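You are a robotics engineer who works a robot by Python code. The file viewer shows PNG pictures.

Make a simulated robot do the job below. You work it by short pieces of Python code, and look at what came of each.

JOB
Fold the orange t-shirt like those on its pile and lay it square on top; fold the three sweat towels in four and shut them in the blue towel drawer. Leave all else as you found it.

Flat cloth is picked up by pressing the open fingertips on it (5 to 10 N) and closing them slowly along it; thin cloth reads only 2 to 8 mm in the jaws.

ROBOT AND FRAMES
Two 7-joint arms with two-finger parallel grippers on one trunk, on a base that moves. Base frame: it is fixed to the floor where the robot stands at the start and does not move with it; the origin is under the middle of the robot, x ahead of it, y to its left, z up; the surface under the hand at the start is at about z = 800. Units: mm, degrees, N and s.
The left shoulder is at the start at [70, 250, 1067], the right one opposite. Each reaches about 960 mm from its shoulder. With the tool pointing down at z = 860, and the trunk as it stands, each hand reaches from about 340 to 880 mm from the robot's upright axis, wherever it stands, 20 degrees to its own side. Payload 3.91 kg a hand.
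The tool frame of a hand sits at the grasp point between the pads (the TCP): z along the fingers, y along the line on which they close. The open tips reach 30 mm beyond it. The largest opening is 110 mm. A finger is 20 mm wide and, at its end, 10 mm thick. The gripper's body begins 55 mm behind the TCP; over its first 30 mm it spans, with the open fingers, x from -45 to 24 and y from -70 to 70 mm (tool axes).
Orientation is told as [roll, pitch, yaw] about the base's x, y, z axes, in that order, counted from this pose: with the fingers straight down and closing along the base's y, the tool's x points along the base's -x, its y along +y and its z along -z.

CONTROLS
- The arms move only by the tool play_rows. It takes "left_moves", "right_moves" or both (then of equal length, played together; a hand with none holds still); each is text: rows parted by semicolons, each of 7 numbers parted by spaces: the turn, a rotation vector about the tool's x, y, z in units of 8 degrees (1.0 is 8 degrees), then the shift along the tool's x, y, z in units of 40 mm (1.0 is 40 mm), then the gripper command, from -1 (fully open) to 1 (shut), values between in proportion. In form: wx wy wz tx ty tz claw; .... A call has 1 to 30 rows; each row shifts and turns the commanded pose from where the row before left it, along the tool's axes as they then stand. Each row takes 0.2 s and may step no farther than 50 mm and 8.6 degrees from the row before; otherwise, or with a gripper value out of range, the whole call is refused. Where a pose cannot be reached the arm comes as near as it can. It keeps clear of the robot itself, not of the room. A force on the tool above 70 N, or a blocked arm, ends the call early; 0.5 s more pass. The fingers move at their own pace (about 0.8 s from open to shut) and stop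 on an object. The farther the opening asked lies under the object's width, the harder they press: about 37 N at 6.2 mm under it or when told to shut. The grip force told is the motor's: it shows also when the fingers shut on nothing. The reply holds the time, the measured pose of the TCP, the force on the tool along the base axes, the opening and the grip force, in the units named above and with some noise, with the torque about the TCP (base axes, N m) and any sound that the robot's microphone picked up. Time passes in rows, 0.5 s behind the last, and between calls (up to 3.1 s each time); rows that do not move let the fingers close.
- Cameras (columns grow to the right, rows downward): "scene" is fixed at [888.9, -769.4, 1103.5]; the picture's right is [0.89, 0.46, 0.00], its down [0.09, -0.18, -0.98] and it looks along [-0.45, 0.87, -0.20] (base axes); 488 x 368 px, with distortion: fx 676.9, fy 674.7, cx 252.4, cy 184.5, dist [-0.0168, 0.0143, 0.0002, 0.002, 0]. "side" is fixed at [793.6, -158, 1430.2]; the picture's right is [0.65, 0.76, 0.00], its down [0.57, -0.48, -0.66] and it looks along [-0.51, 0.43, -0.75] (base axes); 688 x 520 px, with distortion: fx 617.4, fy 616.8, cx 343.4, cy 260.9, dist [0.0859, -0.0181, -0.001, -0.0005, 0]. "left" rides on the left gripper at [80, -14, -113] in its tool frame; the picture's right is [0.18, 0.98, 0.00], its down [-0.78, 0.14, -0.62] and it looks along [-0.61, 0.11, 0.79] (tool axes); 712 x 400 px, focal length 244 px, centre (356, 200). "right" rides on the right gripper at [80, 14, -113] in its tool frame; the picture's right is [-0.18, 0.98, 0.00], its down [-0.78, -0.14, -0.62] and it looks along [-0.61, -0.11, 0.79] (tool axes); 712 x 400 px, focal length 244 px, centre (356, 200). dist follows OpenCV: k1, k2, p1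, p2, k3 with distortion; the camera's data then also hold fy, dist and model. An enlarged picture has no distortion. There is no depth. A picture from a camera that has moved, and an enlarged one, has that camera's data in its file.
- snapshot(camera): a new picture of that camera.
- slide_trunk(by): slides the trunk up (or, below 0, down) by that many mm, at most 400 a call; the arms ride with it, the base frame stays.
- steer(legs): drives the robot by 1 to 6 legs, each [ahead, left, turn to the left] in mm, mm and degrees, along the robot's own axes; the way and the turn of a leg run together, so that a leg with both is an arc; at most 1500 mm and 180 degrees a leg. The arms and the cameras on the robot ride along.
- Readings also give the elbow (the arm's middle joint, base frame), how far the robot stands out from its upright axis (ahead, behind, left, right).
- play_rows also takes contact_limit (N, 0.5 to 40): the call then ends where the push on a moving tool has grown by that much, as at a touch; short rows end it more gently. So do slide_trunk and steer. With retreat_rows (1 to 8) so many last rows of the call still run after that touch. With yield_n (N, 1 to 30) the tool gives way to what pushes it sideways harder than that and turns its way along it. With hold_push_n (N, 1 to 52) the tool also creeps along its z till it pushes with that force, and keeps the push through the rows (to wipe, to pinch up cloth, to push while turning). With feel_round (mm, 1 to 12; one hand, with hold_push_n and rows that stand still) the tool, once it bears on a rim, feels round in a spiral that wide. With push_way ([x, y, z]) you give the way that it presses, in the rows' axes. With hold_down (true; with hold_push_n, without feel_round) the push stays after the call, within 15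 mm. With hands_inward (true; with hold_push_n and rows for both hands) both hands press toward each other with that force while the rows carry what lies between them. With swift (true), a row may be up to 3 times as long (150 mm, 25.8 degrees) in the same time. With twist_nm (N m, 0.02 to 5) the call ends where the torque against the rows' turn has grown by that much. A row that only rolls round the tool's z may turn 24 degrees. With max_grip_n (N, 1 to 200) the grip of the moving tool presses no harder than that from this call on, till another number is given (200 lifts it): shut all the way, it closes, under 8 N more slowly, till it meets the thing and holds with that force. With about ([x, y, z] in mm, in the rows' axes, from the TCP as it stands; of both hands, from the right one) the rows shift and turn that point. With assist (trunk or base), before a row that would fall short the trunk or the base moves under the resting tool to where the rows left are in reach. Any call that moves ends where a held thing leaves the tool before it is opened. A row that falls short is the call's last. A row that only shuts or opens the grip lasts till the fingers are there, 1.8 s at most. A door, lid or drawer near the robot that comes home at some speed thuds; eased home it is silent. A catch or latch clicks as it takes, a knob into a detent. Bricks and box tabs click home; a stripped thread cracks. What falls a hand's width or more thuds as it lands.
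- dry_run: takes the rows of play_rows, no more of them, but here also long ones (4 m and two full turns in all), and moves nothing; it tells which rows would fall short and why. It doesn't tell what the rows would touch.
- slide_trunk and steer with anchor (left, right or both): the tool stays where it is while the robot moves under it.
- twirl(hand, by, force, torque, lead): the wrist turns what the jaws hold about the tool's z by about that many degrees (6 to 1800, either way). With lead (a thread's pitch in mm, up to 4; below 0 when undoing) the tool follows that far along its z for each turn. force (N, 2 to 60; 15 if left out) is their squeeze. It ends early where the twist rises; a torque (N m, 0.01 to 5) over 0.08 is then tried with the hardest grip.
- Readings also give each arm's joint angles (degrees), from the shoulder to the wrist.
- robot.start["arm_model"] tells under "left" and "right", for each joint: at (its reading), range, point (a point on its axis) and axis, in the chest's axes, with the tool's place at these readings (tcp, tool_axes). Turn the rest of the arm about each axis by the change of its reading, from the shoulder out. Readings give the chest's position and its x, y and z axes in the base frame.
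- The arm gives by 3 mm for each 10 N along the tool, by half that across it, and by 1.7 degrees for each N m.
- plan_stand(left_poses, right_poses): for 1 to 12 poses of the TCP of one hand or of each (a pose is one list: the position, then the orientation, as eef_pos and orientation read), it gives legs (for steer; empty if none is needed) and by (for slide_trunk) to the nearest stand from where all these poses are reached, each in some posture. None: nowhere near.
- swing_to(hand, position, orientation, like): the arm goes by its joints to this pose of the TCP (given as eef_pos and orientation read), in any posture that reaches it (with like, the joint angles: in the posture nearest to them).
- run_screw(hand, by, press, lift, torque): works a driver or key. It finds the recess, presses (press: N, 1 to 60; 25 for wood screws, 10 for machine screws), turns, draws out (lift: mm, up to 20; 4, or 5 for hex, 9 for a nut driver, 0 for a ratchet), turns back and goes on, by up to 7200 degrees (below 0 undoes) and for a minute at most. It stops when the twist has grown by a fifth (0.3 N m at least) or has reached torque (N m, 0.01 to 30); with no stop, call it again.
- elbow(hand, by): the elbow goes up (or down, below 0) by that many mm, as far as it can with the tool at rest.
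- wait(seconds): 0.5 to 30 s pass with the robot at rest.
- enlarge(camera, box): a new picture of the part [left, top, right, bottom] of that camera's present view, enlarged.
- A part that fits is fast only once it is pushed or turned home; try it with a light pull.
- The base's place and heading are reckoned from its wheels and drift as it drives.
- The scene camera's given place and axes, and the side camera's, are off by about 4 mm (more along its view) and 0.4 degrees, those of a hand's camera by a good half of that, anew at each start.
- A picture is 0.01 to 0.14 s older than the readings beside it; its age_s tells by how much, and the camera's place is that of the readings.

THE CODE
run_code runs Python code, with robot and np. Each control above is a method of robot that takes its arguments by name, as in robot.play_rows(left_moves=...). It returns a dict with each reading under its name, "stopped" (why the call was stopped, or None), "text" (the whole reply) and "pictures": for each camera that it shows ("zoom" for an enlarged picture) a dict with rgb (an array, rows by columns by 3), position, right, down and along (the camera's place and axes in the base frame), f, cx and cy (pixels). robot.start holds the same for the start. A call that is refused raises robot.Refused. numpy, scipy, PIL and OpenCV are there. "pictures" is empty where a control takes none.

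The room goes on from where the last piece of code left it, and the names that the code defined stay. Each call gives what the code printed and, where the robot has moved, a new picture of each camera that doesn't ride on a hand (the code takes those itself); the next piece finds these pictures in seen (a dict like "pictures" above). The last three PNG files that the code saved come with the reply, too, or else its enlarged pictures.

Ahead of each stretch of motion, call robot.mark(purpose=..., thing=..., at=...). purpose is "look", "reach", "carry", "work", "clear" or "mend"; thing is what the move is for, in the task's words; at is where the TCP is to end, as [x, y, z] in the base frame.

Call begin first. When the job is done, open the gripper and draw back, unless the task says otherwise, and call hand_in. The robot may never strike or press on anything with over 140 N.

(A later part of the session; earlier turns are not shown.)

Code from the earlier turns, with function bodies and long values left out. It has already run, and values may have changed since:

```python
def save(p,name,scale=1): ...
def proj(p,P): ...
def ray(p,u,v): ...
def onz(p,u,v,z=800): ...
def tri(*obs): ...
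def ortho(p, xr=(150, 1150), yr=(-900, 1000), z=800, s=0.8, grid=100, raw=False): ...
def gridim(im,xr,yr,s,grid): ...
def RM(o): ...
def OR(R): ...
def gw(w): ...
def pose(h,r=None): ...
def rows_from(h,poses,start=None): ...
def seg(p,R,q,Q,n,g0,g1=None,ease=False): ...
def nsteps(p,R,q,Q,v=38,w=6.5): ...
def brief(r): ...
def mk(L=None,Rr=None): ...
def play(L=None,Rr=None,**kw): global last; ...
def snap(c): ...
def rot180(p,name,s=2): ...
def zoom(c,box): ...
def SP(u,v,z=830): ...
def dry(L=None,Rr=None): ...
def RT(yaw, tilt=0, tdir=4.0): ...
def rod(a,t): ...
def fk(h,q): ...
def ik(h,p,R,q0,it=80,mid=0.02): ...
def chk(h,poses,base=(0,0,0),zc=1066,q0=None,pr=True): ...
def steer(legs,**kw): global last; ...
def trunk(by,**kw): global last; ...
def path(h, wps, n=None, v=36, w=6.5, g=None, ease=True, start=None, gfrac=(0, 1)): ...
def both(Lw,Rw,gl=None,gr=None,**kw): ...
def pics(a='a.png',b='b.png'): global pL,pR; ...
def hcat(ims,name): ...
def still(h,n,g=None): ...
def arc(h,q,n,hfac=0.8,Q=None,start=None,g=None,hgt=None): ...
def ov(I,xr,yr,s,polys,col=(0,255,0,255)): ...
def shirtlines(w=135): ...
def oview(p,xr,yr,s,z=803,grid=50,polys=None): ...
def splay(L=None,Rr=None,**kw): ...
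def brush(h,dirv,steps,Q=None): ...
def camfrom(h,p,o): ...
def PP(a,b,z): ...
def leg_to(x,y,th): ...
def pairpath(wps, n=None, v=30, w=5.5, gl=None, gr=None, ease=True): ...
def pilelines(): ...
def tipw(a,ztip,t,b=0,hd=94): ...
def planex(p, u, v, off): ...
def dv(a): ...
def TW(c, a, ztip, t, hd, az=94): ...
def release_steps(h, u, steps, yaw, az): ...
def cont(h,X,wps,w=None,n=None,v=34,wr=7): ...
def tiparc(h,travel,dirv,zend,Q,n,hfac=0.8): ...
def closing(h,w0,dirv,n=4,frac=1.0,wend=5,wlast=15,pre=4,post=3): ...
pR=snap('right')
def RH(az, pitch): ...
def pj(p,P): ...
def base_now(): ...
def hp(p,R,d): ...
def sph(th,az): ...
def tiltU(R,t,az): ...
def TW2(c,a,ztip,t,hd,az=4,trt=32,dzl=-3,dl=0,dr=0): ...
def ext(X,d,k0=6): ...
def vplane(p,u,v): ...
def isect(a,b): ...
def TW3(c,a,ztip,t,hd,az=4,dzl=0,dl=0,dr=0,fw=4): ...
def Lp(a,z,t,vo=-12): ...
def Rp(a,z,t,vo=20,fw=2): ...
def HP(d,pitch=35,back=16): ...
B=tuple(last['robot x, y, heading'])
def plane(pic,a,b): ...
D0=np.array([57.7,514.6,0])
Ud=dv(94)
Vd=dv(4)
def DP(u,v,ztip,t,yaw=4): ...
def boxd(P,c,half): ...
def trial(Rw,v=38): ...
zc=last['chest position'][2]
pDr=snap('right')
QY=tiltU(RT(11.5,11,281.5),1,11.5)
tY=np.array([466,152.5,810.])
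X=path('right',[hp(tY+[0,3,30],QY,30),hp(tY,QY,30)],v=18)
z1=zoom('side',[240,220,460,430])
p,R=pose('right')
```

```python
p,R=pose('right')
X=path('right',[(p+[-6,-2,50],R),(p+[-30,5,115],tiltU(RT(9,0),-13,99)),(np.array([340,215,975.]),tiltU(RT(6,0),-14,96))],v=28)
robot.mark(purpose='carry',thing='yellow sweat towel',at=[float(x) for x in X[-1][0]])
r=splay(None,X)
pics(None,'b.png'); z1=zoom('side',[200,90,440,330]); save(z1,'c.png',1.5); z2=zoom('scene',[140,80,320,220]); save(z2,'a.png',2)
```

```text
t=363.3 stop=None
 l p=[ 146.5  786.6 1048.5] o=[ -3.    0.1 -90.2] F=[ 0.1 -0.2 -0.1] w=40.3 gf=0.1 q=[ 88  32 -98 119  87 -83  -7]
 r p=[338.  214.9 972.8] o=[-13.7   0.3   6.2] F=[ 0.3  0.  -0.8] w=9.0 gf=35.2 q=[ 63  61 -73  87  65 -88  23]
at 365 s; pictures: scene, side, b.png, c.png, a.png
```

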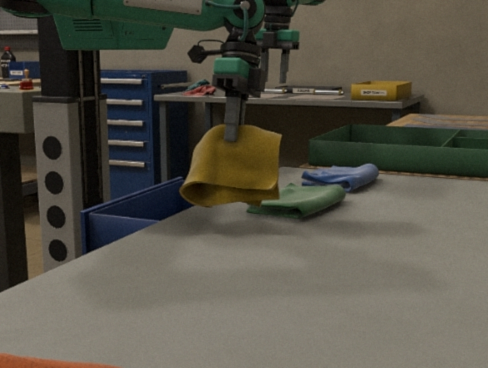

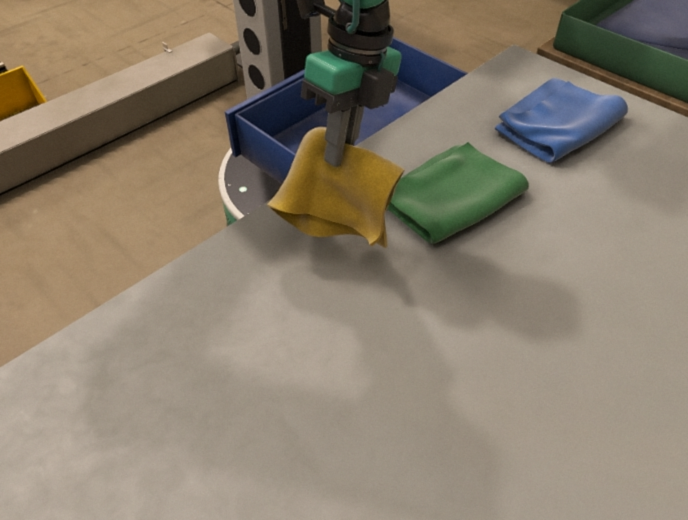

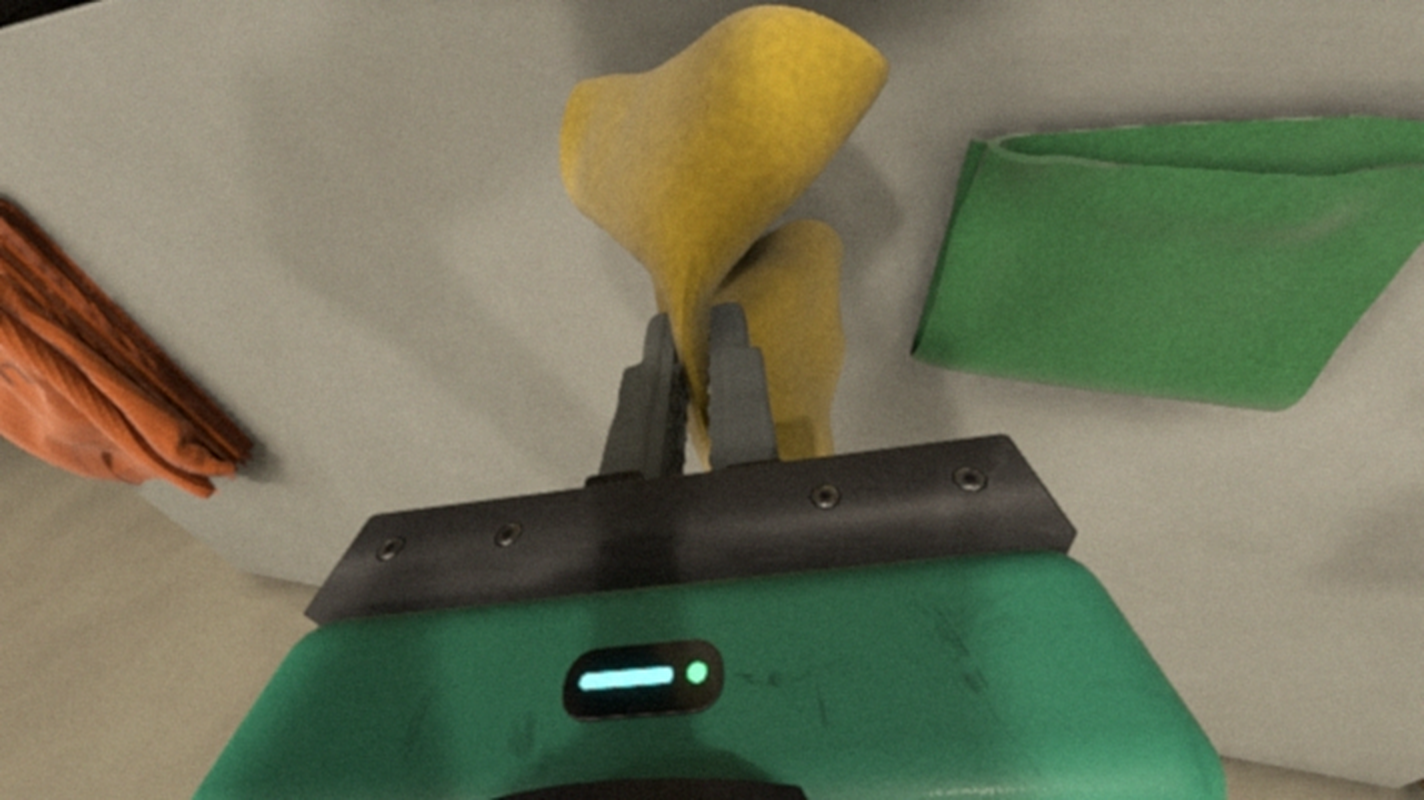

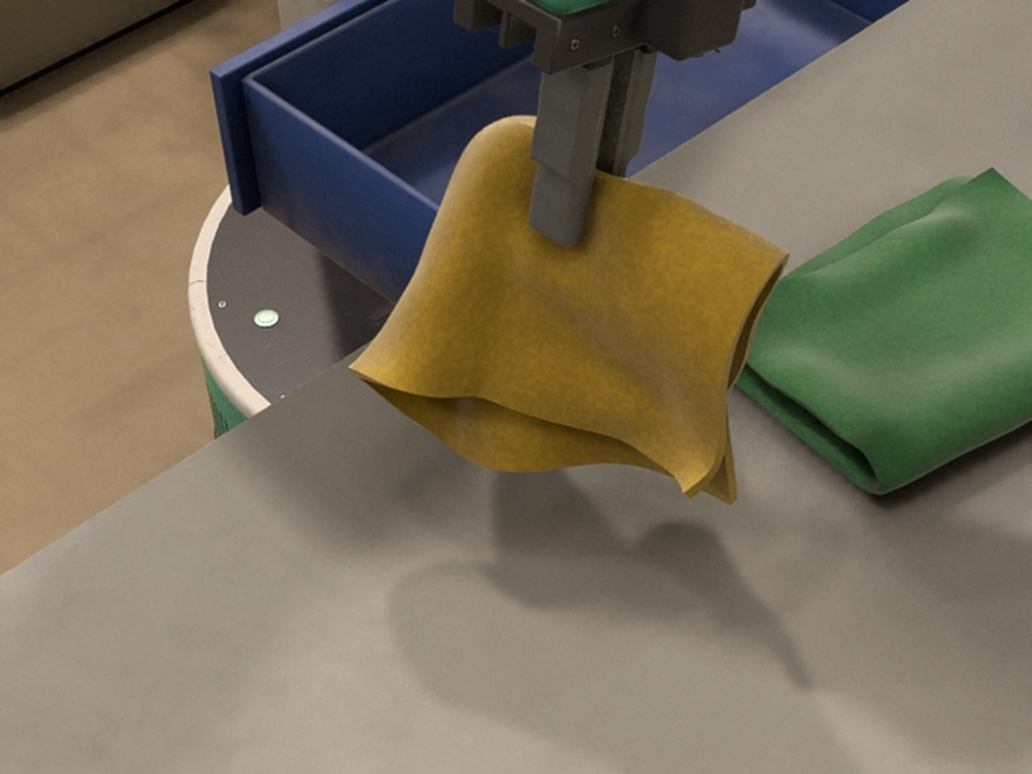

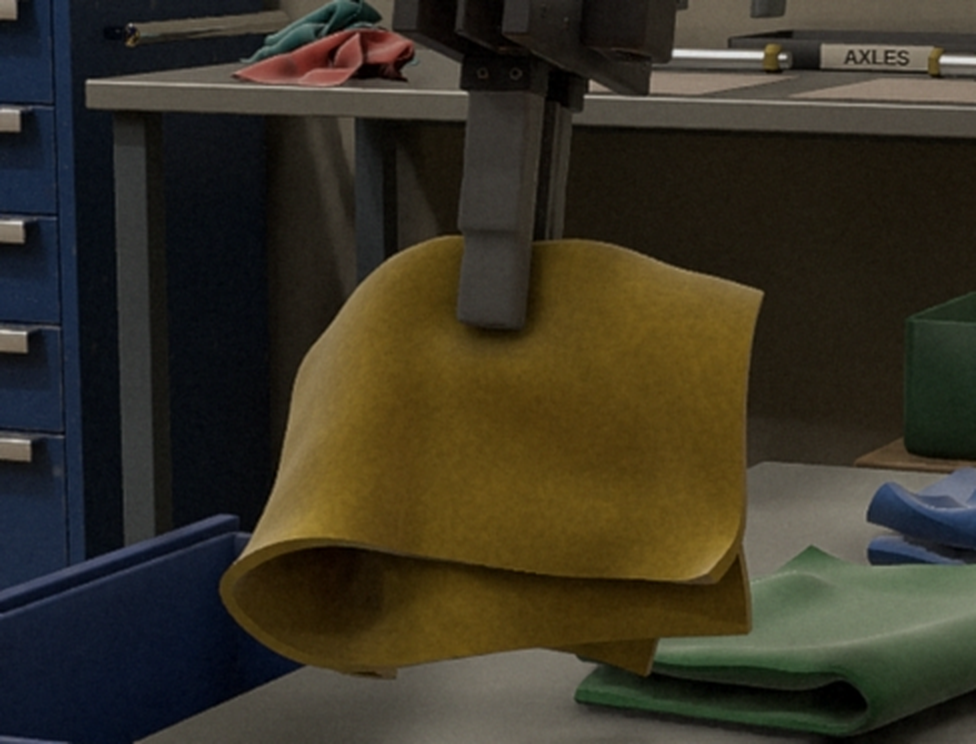

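```python
p,R=pose('right'); tip=p+R[:,2]*30; off=np.array([5,-8,0])
def rel_(X): d=X-tip; return np.round([d@Vd,d@Ud,d[2]])
for nm,a,b in [('loop end',(222,595),(350,368)),('far top',(715,583),(690,497)),('far 2nd',(750,632),(737,503)),('spine far',(762,291),(788,255)),('finger',(492,330),(557,244))]:
    X,e=tri((z2,a[0]/2,a[1]/2),(z1,b[0]/1.5,b[1]/1.5)); print(nm,rel_(X+off),np.round(e,1))
for nm,uv in [('a',(835,228)),('b',(845,360)),('c',(832,450)),('spine near',(888,68)),('top',(770,5))]:
    print(nm,[rel_(onz(pR,uv[0]/2,uv[1]/2,z)) for z in (830,860,900,930)])
for uv in [(655,675),(395,678)]:
    d=ray(z2,uv[0]/2,uv[1]/2); o=z2['position']
    print(uv,[rel_(o+d*((y-o[1])/d[1])+off) for y in (200,240,280)])
pL=snap('left'); save(pL,'a.png',2)
```

```text
loop end [-63. -60. -75.] [0.7 0.7]
far top [ 88. -18. -67.] [1.5 1.5]
far 2nd [ 90.   7. -88.] [1.7 1.7]
spine far [82. 35. 17.] [1.3 1.3]
finger [  9. -12.   6.] [1.6 1.6]
a [array([  10.,   34., -114.]), array([ -1.,  36., -84.]), array([-16.,  37., -44.]), array([-27.,  39., -14.])]
b [array([  89.,   41., -114.]), array([ 69.,  42., -84.]), array([ 42.,  42., -44.]), array([ 21.,  43., -14.])]
c [array([ 165.,   34., -114.]), array([136.,  36., -84.]), array([ 96.,  37., -44.]), array([ 66.,  38., -14.])]
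spine near [array([ -55.,   55., -114.]), array([-58.,  53., -84.]), array([-62.,  52., -44.]), array([-66.,  51., -14.])]
top [array([ -82.,    8., -114.]), array([-82.,  12., -84.]), array([-82.,  18., -44.]), array([-82.,  23., -14.])]
(655, 675) [array([ 67., -21., -97.]), array([  50.,   21., -108.]), array([  33.,   62., -118.])]
(395, 678) [array([ -27.,  -14., -108.]), array([ -48.,   28., -119.]), array([ -69.,   69., -130.])]
at 365 s; pictures: a.png
```

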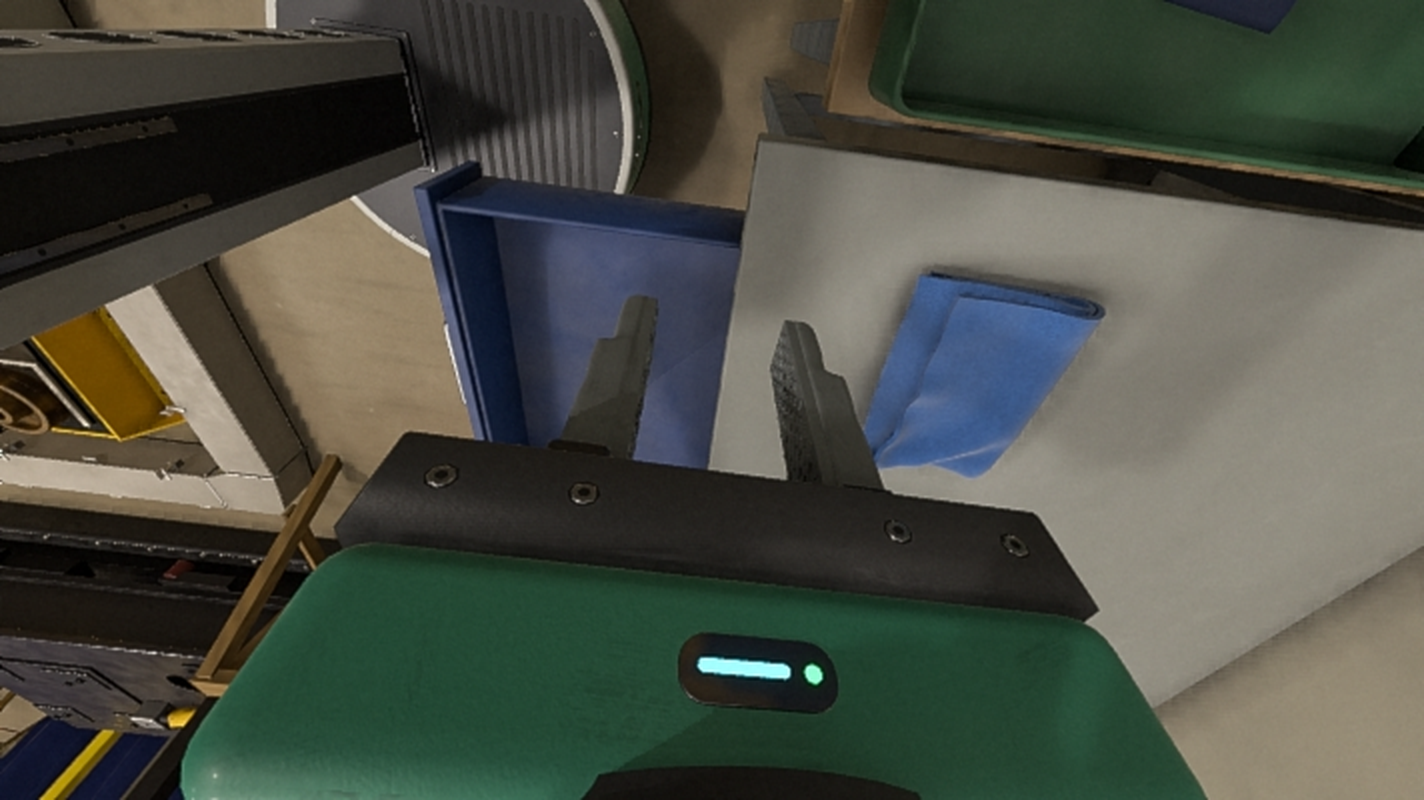

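```python
X=path('right',[(np.array([210,320,965.]),tiltU(RT(4,0),-24,94)),DP(-125,10,900,-36),DP(-122,-4,845,-42)],v=30)
chk('right',[x[:2] for x in X[2::3]]+[DP(-135,-4,775,-42),DP(-60,-4,700,-38),DP(-110,-4,688,-35)],B,zc)
print(dry(None,X))
X2=cont('right',X,[DP(-135,-4,775,-42),DP(-60,-4,700,-38),DP(-110,-4,688,-35)],v=30); print(len(X2),dry(None,X2[:30]))
```

```text
r [291. 256. 972.] q [ 63  62 -77  98  62 -91  35] err 0 0 margin 24 j6 elbow [  -8.   98. 1215.]
   r [224. 310. 966.] q [ 70  62 -91 112  60 -95  52] err 0 0 margin 20 j6 elbow [-1.000e+00  9.900e+01  1.232e+03]
   r [139. 370. 953.] q [  83   54 -115  125   61  -96   76] err 0 0 margin 19 j6 elbow [  52.  133. 1265.]
   r [ 76. 408. 925.] q [  85   41 -128  128   62  -98   96] err 0 0 margin 16 j4 elbow [ 110.  199. 1262.]
   r [ 61. 413. 867.] q [  76   34 -130  121   59 -100  101] err 0 0 margin 15 j6 elbow [ 124.  237. 1211.]
   r [ 62. 400. 797.] q [  66   35 -127  112   50  -98   96] err 0 0 margin 17 j6 elbow [ 100.  230. 1156.]
   r [ 57. 473. 724.] q [  57   25 -124   99   50  -93   97] err 0 0 margin 22 j6 elbow [ 101.  297. 1095.]
   r [ 60. 422. 713.] q [  56   33 -122  101   44  -88   93] err 0 0 margin 25 j3 elbow [  76.  242. 1100.]
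every row is in reach
24 every row is in reach
at 365 s; pictures: scene, side
```

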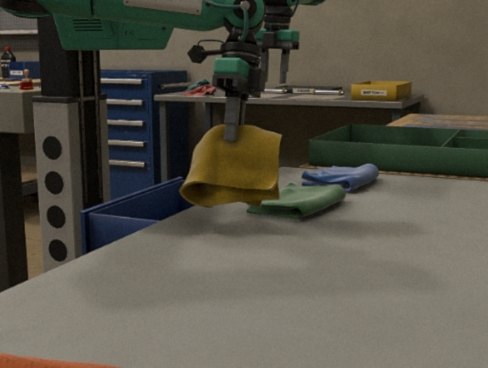

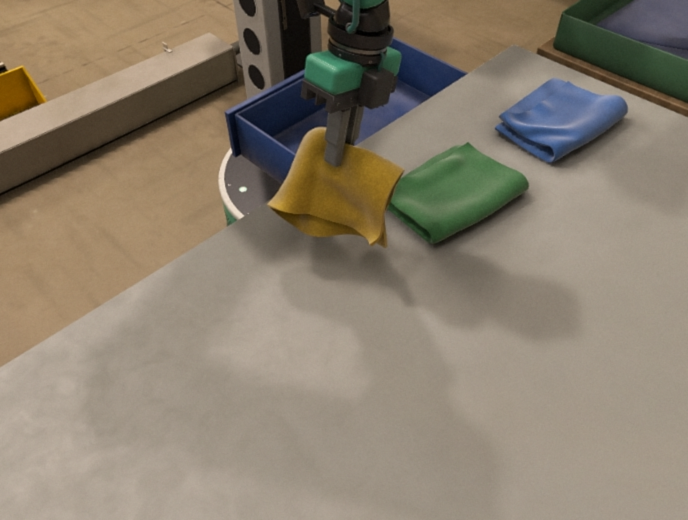

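```python
X=path('right',[(np.array([205,275,975.]),tiltU(RT(4,0),-22,94)),DP(-128,8,905,-36),DP(-122,-4,850,-42)],v=30)
robot.mark(purpose='carry',thing='yellow sweat towel',at=[float(x) for x in X[-1][0]])
r=splay(None,X)
pics('a.png','b.png'); z1=zoom('side',[220,0,420,200]); save(z1,'c.png',1.5); z2=zoom('scene',[80,130,240,250]); save(z2,'a.png',2)
```

```text
t=368.5 stop=None
 l p=[ 146.1  787.5 1048.8] o=[ -3.    0.  -90.2] F=[-0.1 -0.3  0.1] w=40.3 gf=0.1 q=[ 88  32 -98 119  87 -83  -7]
 r p=[ 61.4 413.1 871.5] o=[-41.7  -0.3   3.9] F=[ 0.4  0.5 -1.1] w=9.0 gf=34.7 q=[  66   40 -117  123   52 -110   95]
at 370 s; pictures: scene, side, b.png, c.png, a.png
```

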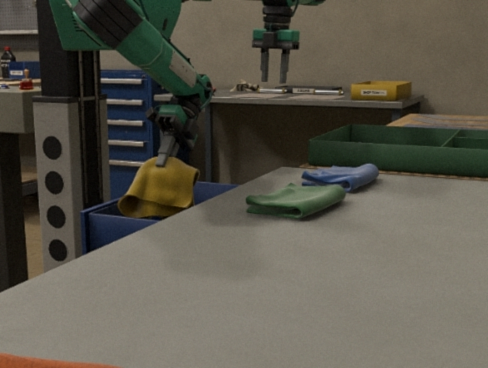

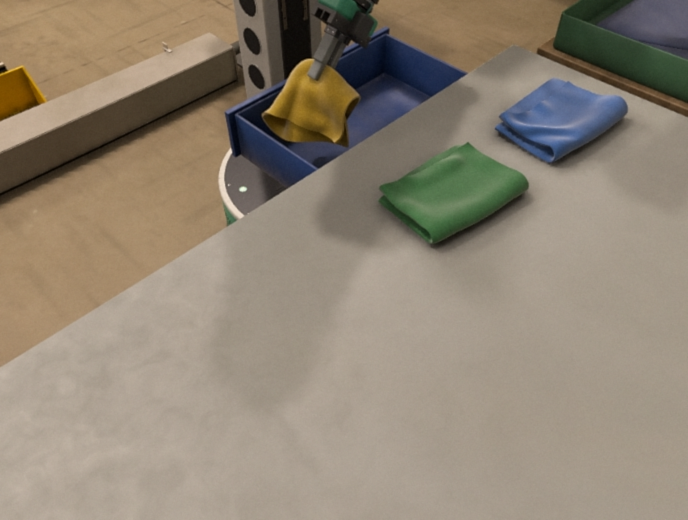

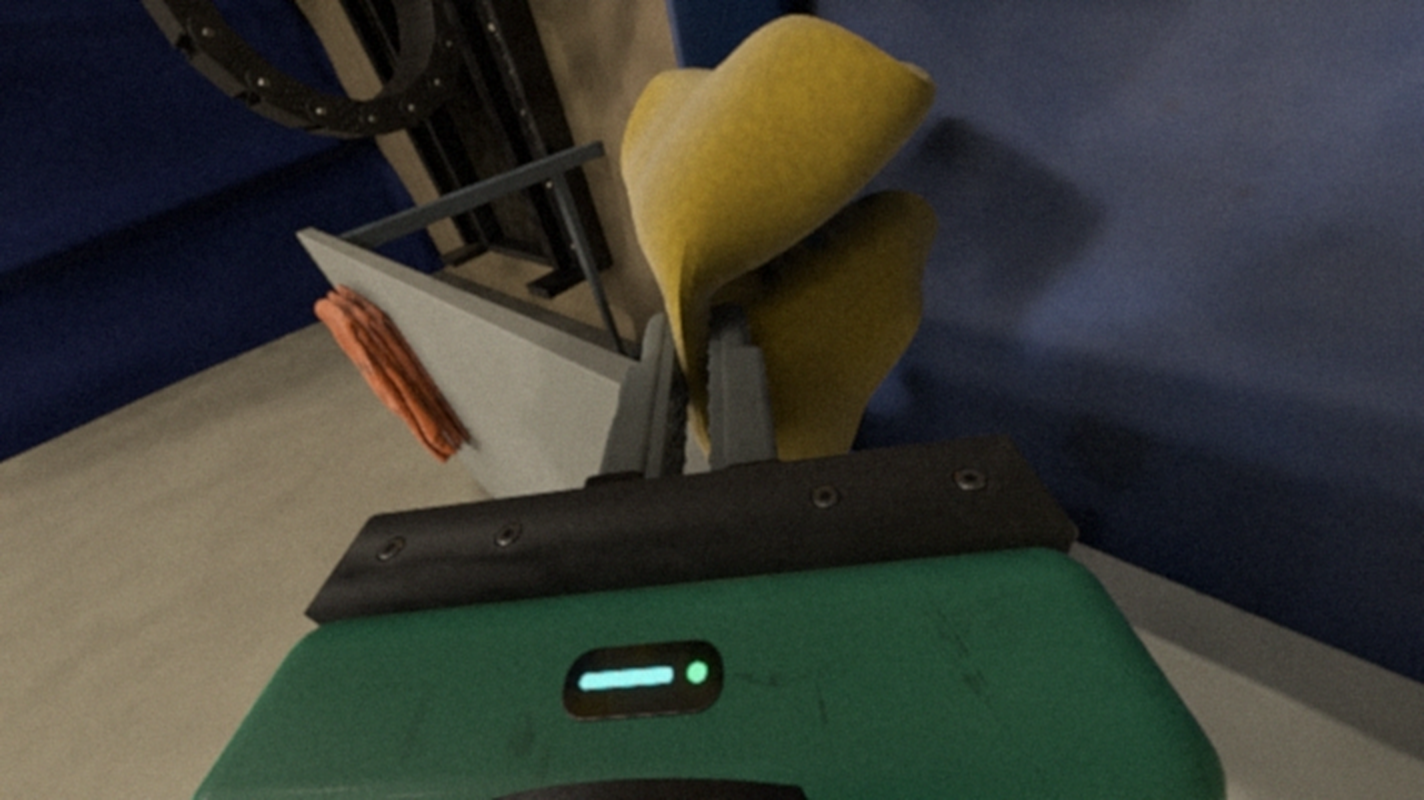

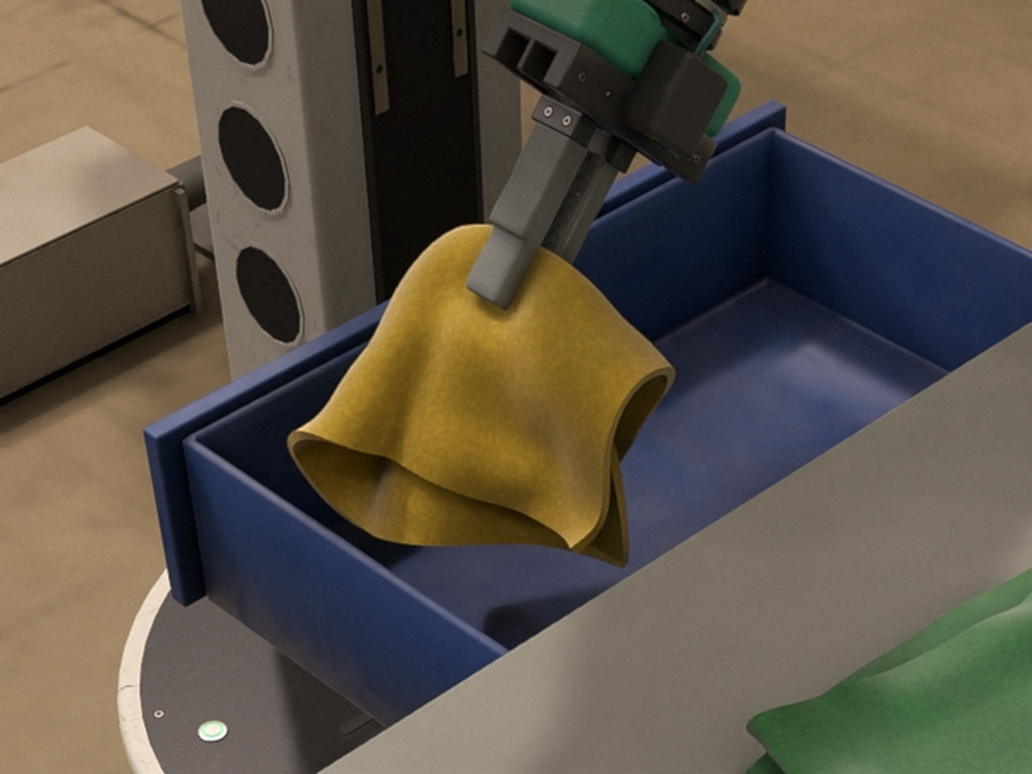

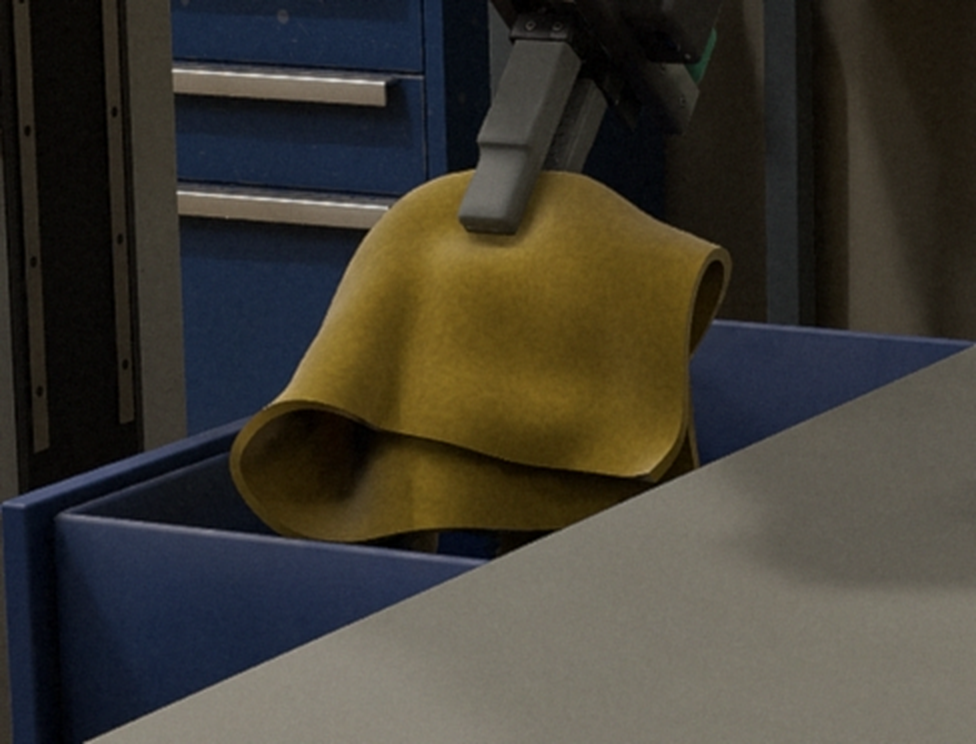

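```python
p,R=pose('right'); tip=p+R[:,2]*30
def dcoord(X): d=X-D0; return np.round([d@Vd,d@Ud,X[2]])
print('tip',dcoord(tip))
for nm,a,b in [('loop end',(232,462),(289,440)),('far top',(652,481),(572,549)),('spine far',(732,262),(675,375)),('finger',(488,232),(487,298)),('drawer corner R',(68,516),(197,438))]:
    X,e=tri((z2,a[0]/2,a[1]/2),(z1,b[0]/1.5,b[1]/1.5)); print(nm,dcoord(X+np.array([5,-3,0])),np.round(e,1))
for nm,uv in [('a',(937,215)),('b',(920,330)),('c',(855,440))]:
    print(nm,[dcoord(onz(pR,uv[0]/2,uv[1]/2,z)) for z in (720,740,760,790)])
print('right wall rim (right cam)',dcoord(onz(pR,680/2,60/2,759)),dcoord(onz(pDr,600/2,40/2,759)),dcoord(onz(pDr,470/2,145/2,759)),'left inner corner',dcoord(onz(pDr,1145/2,592/2,759)))
```

```text
tip [  -3. -121.  849.]
loop end [ -64. -188.  782.] [0.5 0.5]
far top [  80. -150.  780.] [0.1 0.1]
spine far [ 85. -97. 846.] [1.7 1.7]
finger [   3. -125.  856.] [0.2 0.2]
drawer corner R [-125. -198.  758.] [1. 1.]
a [array([   3., -100.,  720.]), array([ -5., -93., 740.]), array([-13., -85., 760.]), array([-24., -74., 790.])]
b [array([  64., -103.,  720.]), array([ 51., -96., 740.]), array([ 38., -88., 760.]), array([ 18., -76., 790.])]
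c [array([ 163., -142.,  720.]), array([ 142., -131.,  740.]), array([ 120., -119.,  760.]), array([  87., -103.,  790.])]
right wall rim (right cam) [ -73. -205.  759.] [  23. -187.  759.] [ 128. -189.  759.] left inner corner [-128.  202.  759.]
at 370 s; pictures: none, as the robot has not moved
```

```python
X=path('right',[DP(-130,-4,818,-42),DP(-163,-4,796,-42),DP(-150,-4,781,-42),DP(-112,-4,766,-42),DP(-70,-4,735,-40),DP(-40,-4,703,-38),DP(-36,-4,690,-36)],v=18)
robot.mark(purpose='carry',thing='yellow sweat towel',at=[float(x) for x in X[-1][0]])
r=splay(None,X)
pics('a.png','b.png'); z1=zoom('side',[220,10,440,200]); save(z1,'c.png',1.5)
```

```text
t=373.7 stop=None
 l p=[ 146.2  787.9 1048.5] o=[ -3.    0.  -90.2] F=[ 0.  -0.1  0.2] w=40.3 gf=0.0 q=[ 88  32 -98 119  87 -83  -7]
 r p=[ 54.9 493.5 713.3] o=[-36.8   0.2   3.9] F=[0.  0.1 0.3] w=9.0 gf=34.1 q=[  52   25 -117   98   46  -96   95]
at 374 s; pictures: scene, side, a.png, b.png, c.png
```

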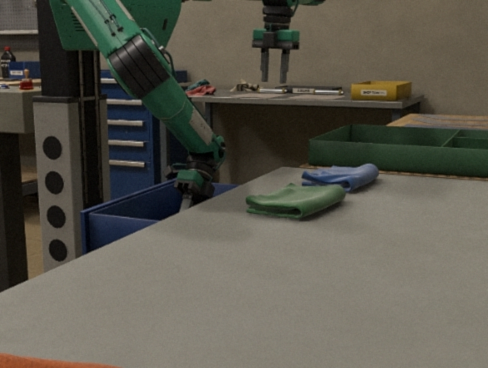

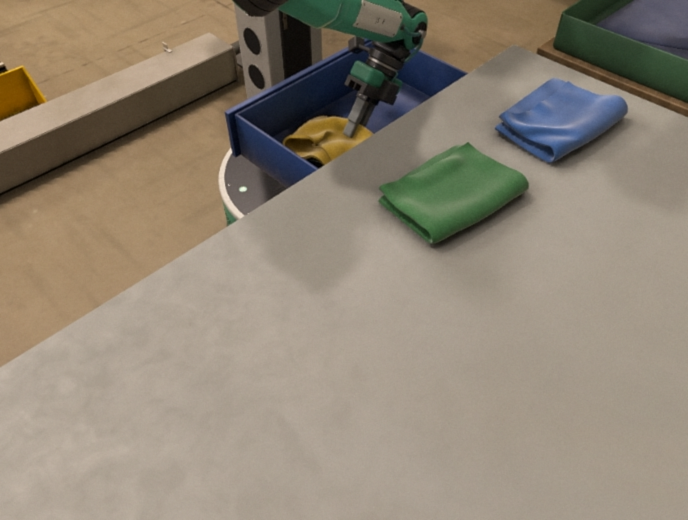

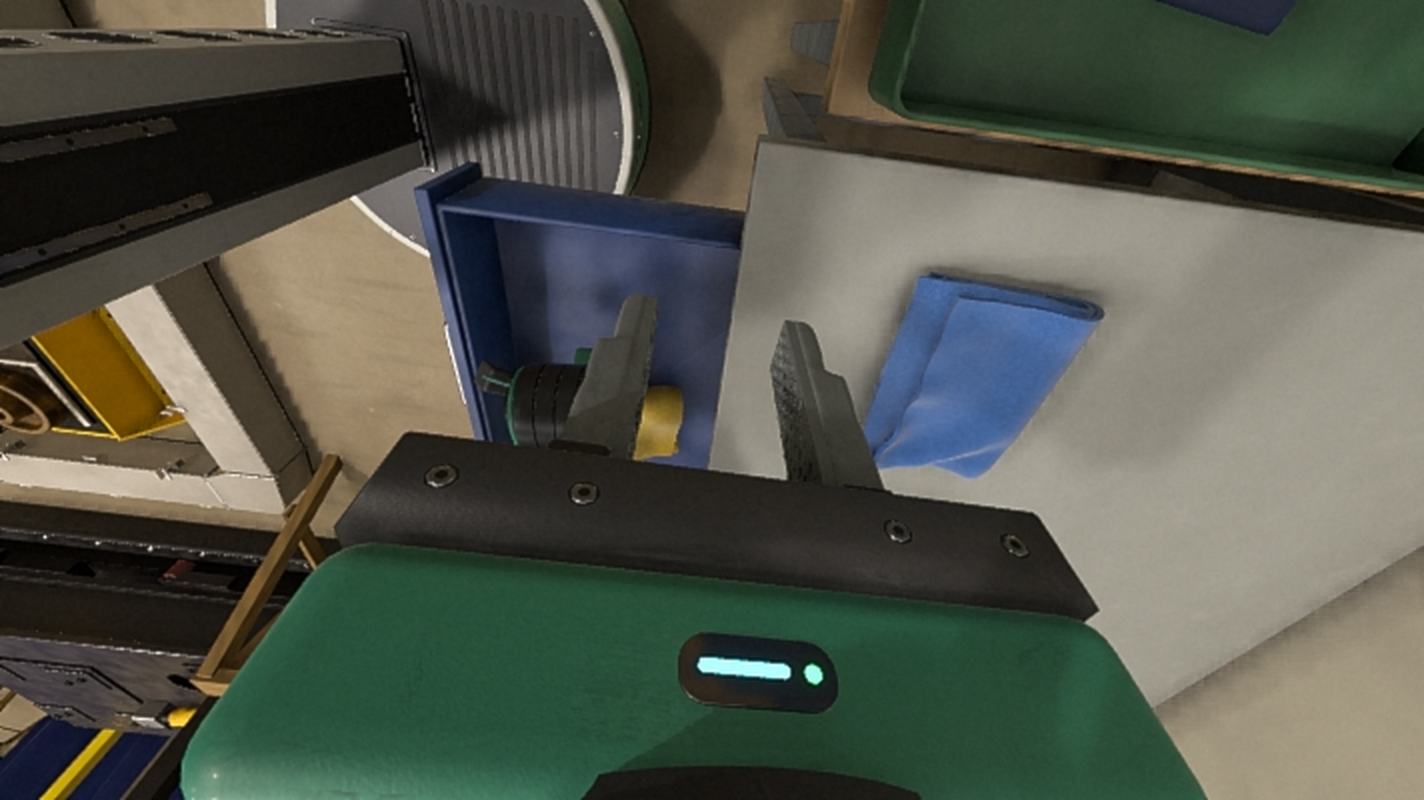

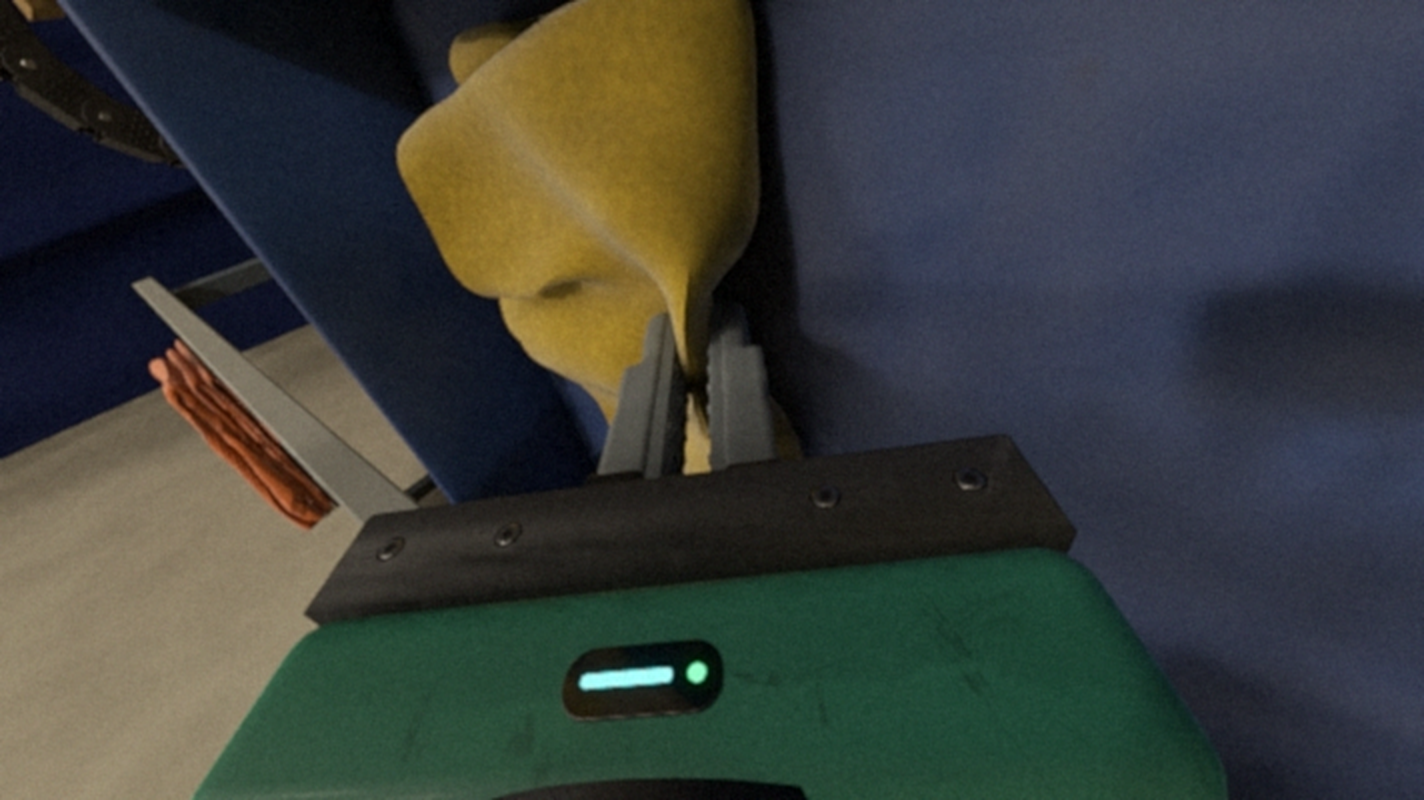

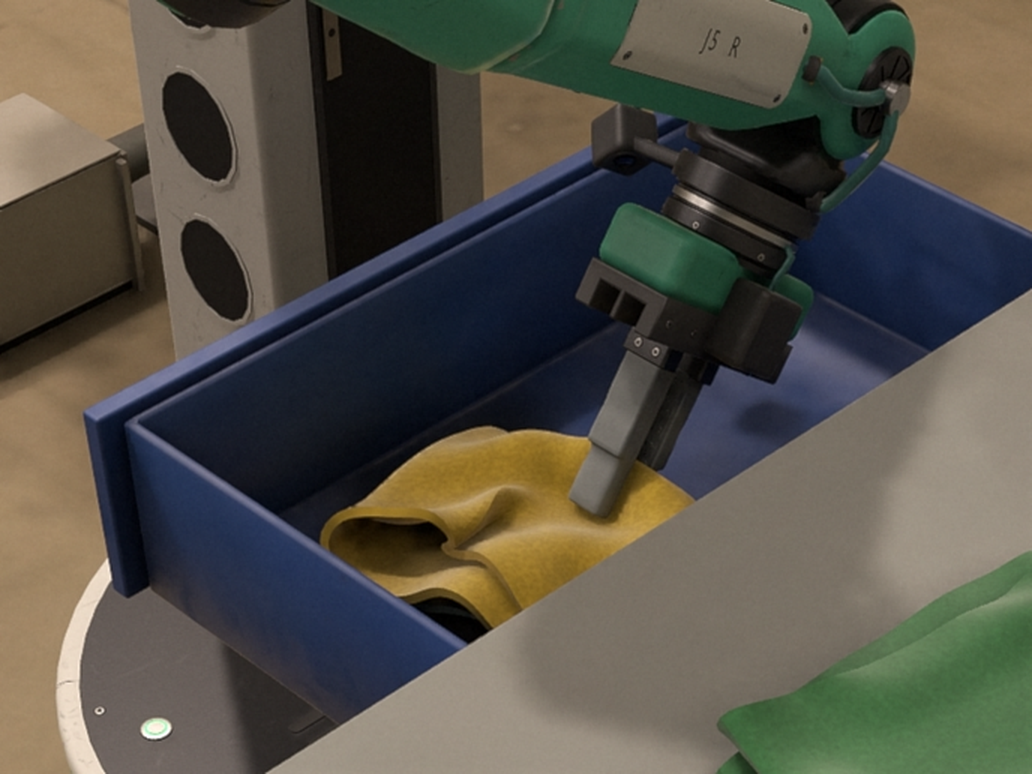

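```python
import inspect
z1=zoom('side',[220,10,440,200])
pr=snap('right'); pl=snap('left')
print(pose('right')[0], pose('left')[0])
```

```text
[ 54.9 493.5 713.3] [ 146.2  787.9 1048.5]
at 374 s; pictures: 665_zoom.png
```

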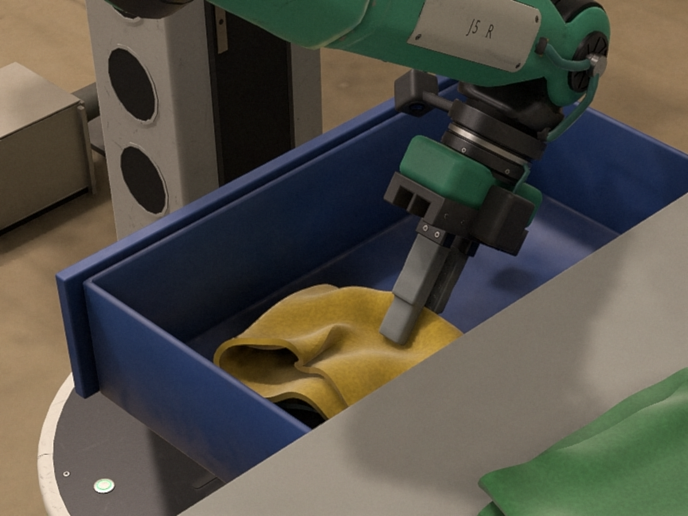

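```python
pics('a.png','b.png')
ps=snap('side'); save(ps,'c.png',2)
```

```text
at 374 s; pictures: a.png, b.png, c.png
```

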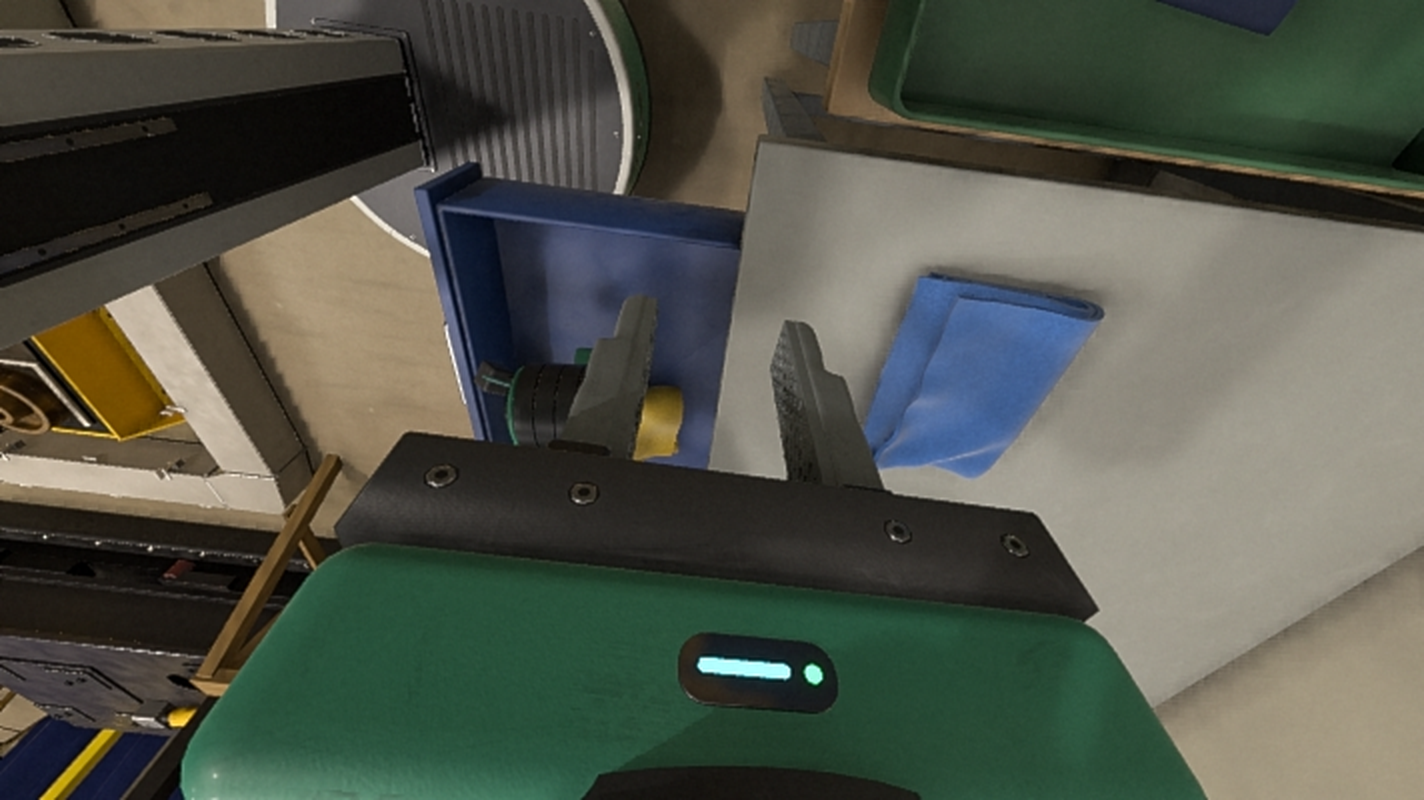

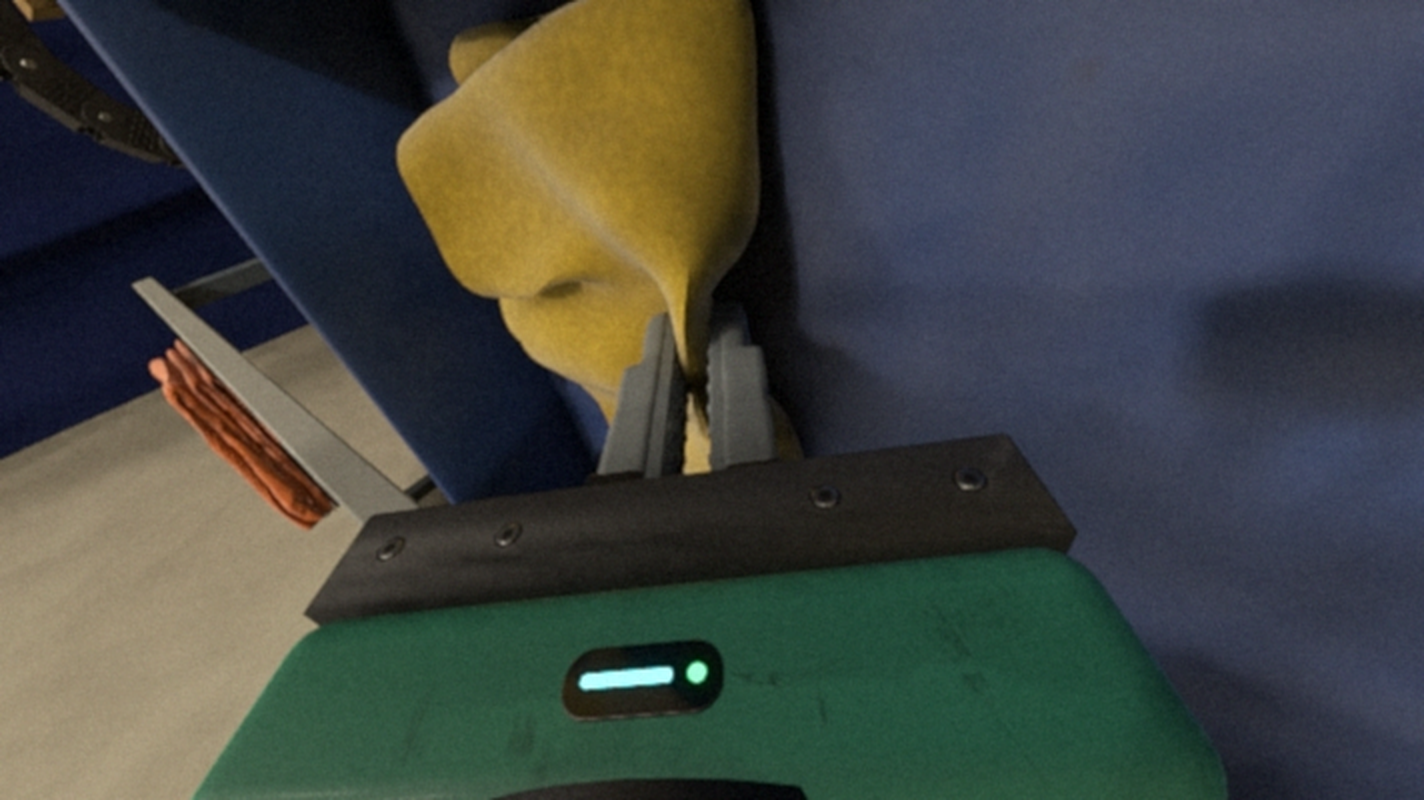

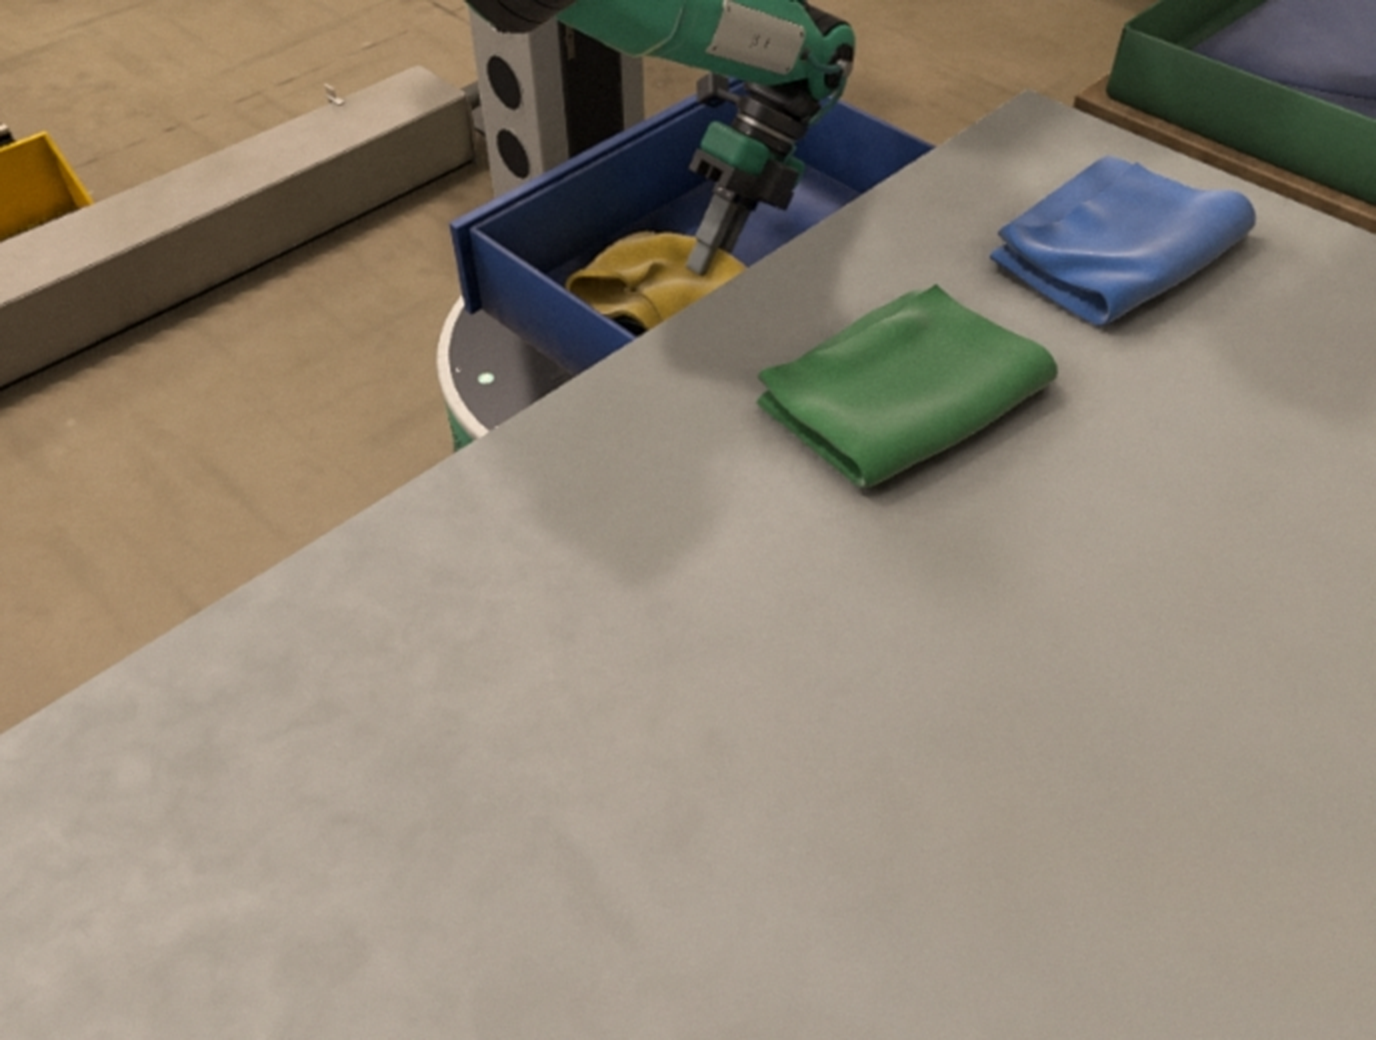

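```python
z1=zoom('side',[270,95,390,185]); save(z1,'a.png',2)
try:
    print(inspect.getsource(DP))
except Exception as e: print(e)
z2=zoom('left',[270,160,390,250]); save(z2,'b.png',1)
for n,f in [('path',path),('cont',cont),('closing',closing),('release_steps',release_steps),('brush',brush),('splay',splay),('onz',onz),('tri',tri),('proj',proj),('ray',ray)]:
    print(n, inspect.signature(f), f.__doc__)
```

```text
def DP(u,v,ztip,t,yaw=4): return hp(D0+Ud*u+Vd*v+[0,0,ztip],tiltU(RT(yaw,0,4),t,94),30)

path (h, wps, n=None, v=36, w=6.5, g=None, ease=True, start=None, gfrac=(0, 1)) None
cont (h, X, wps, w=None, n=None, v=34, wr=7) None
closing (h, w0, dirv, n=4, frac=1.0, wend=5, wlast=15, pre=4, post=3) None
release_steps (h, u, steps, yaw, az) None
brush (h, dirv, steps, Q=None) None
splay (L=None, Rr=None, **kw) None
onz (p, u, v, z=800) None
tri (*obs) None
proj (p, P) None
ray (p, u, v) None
at 374 s; pictures: a.png, b.png
```

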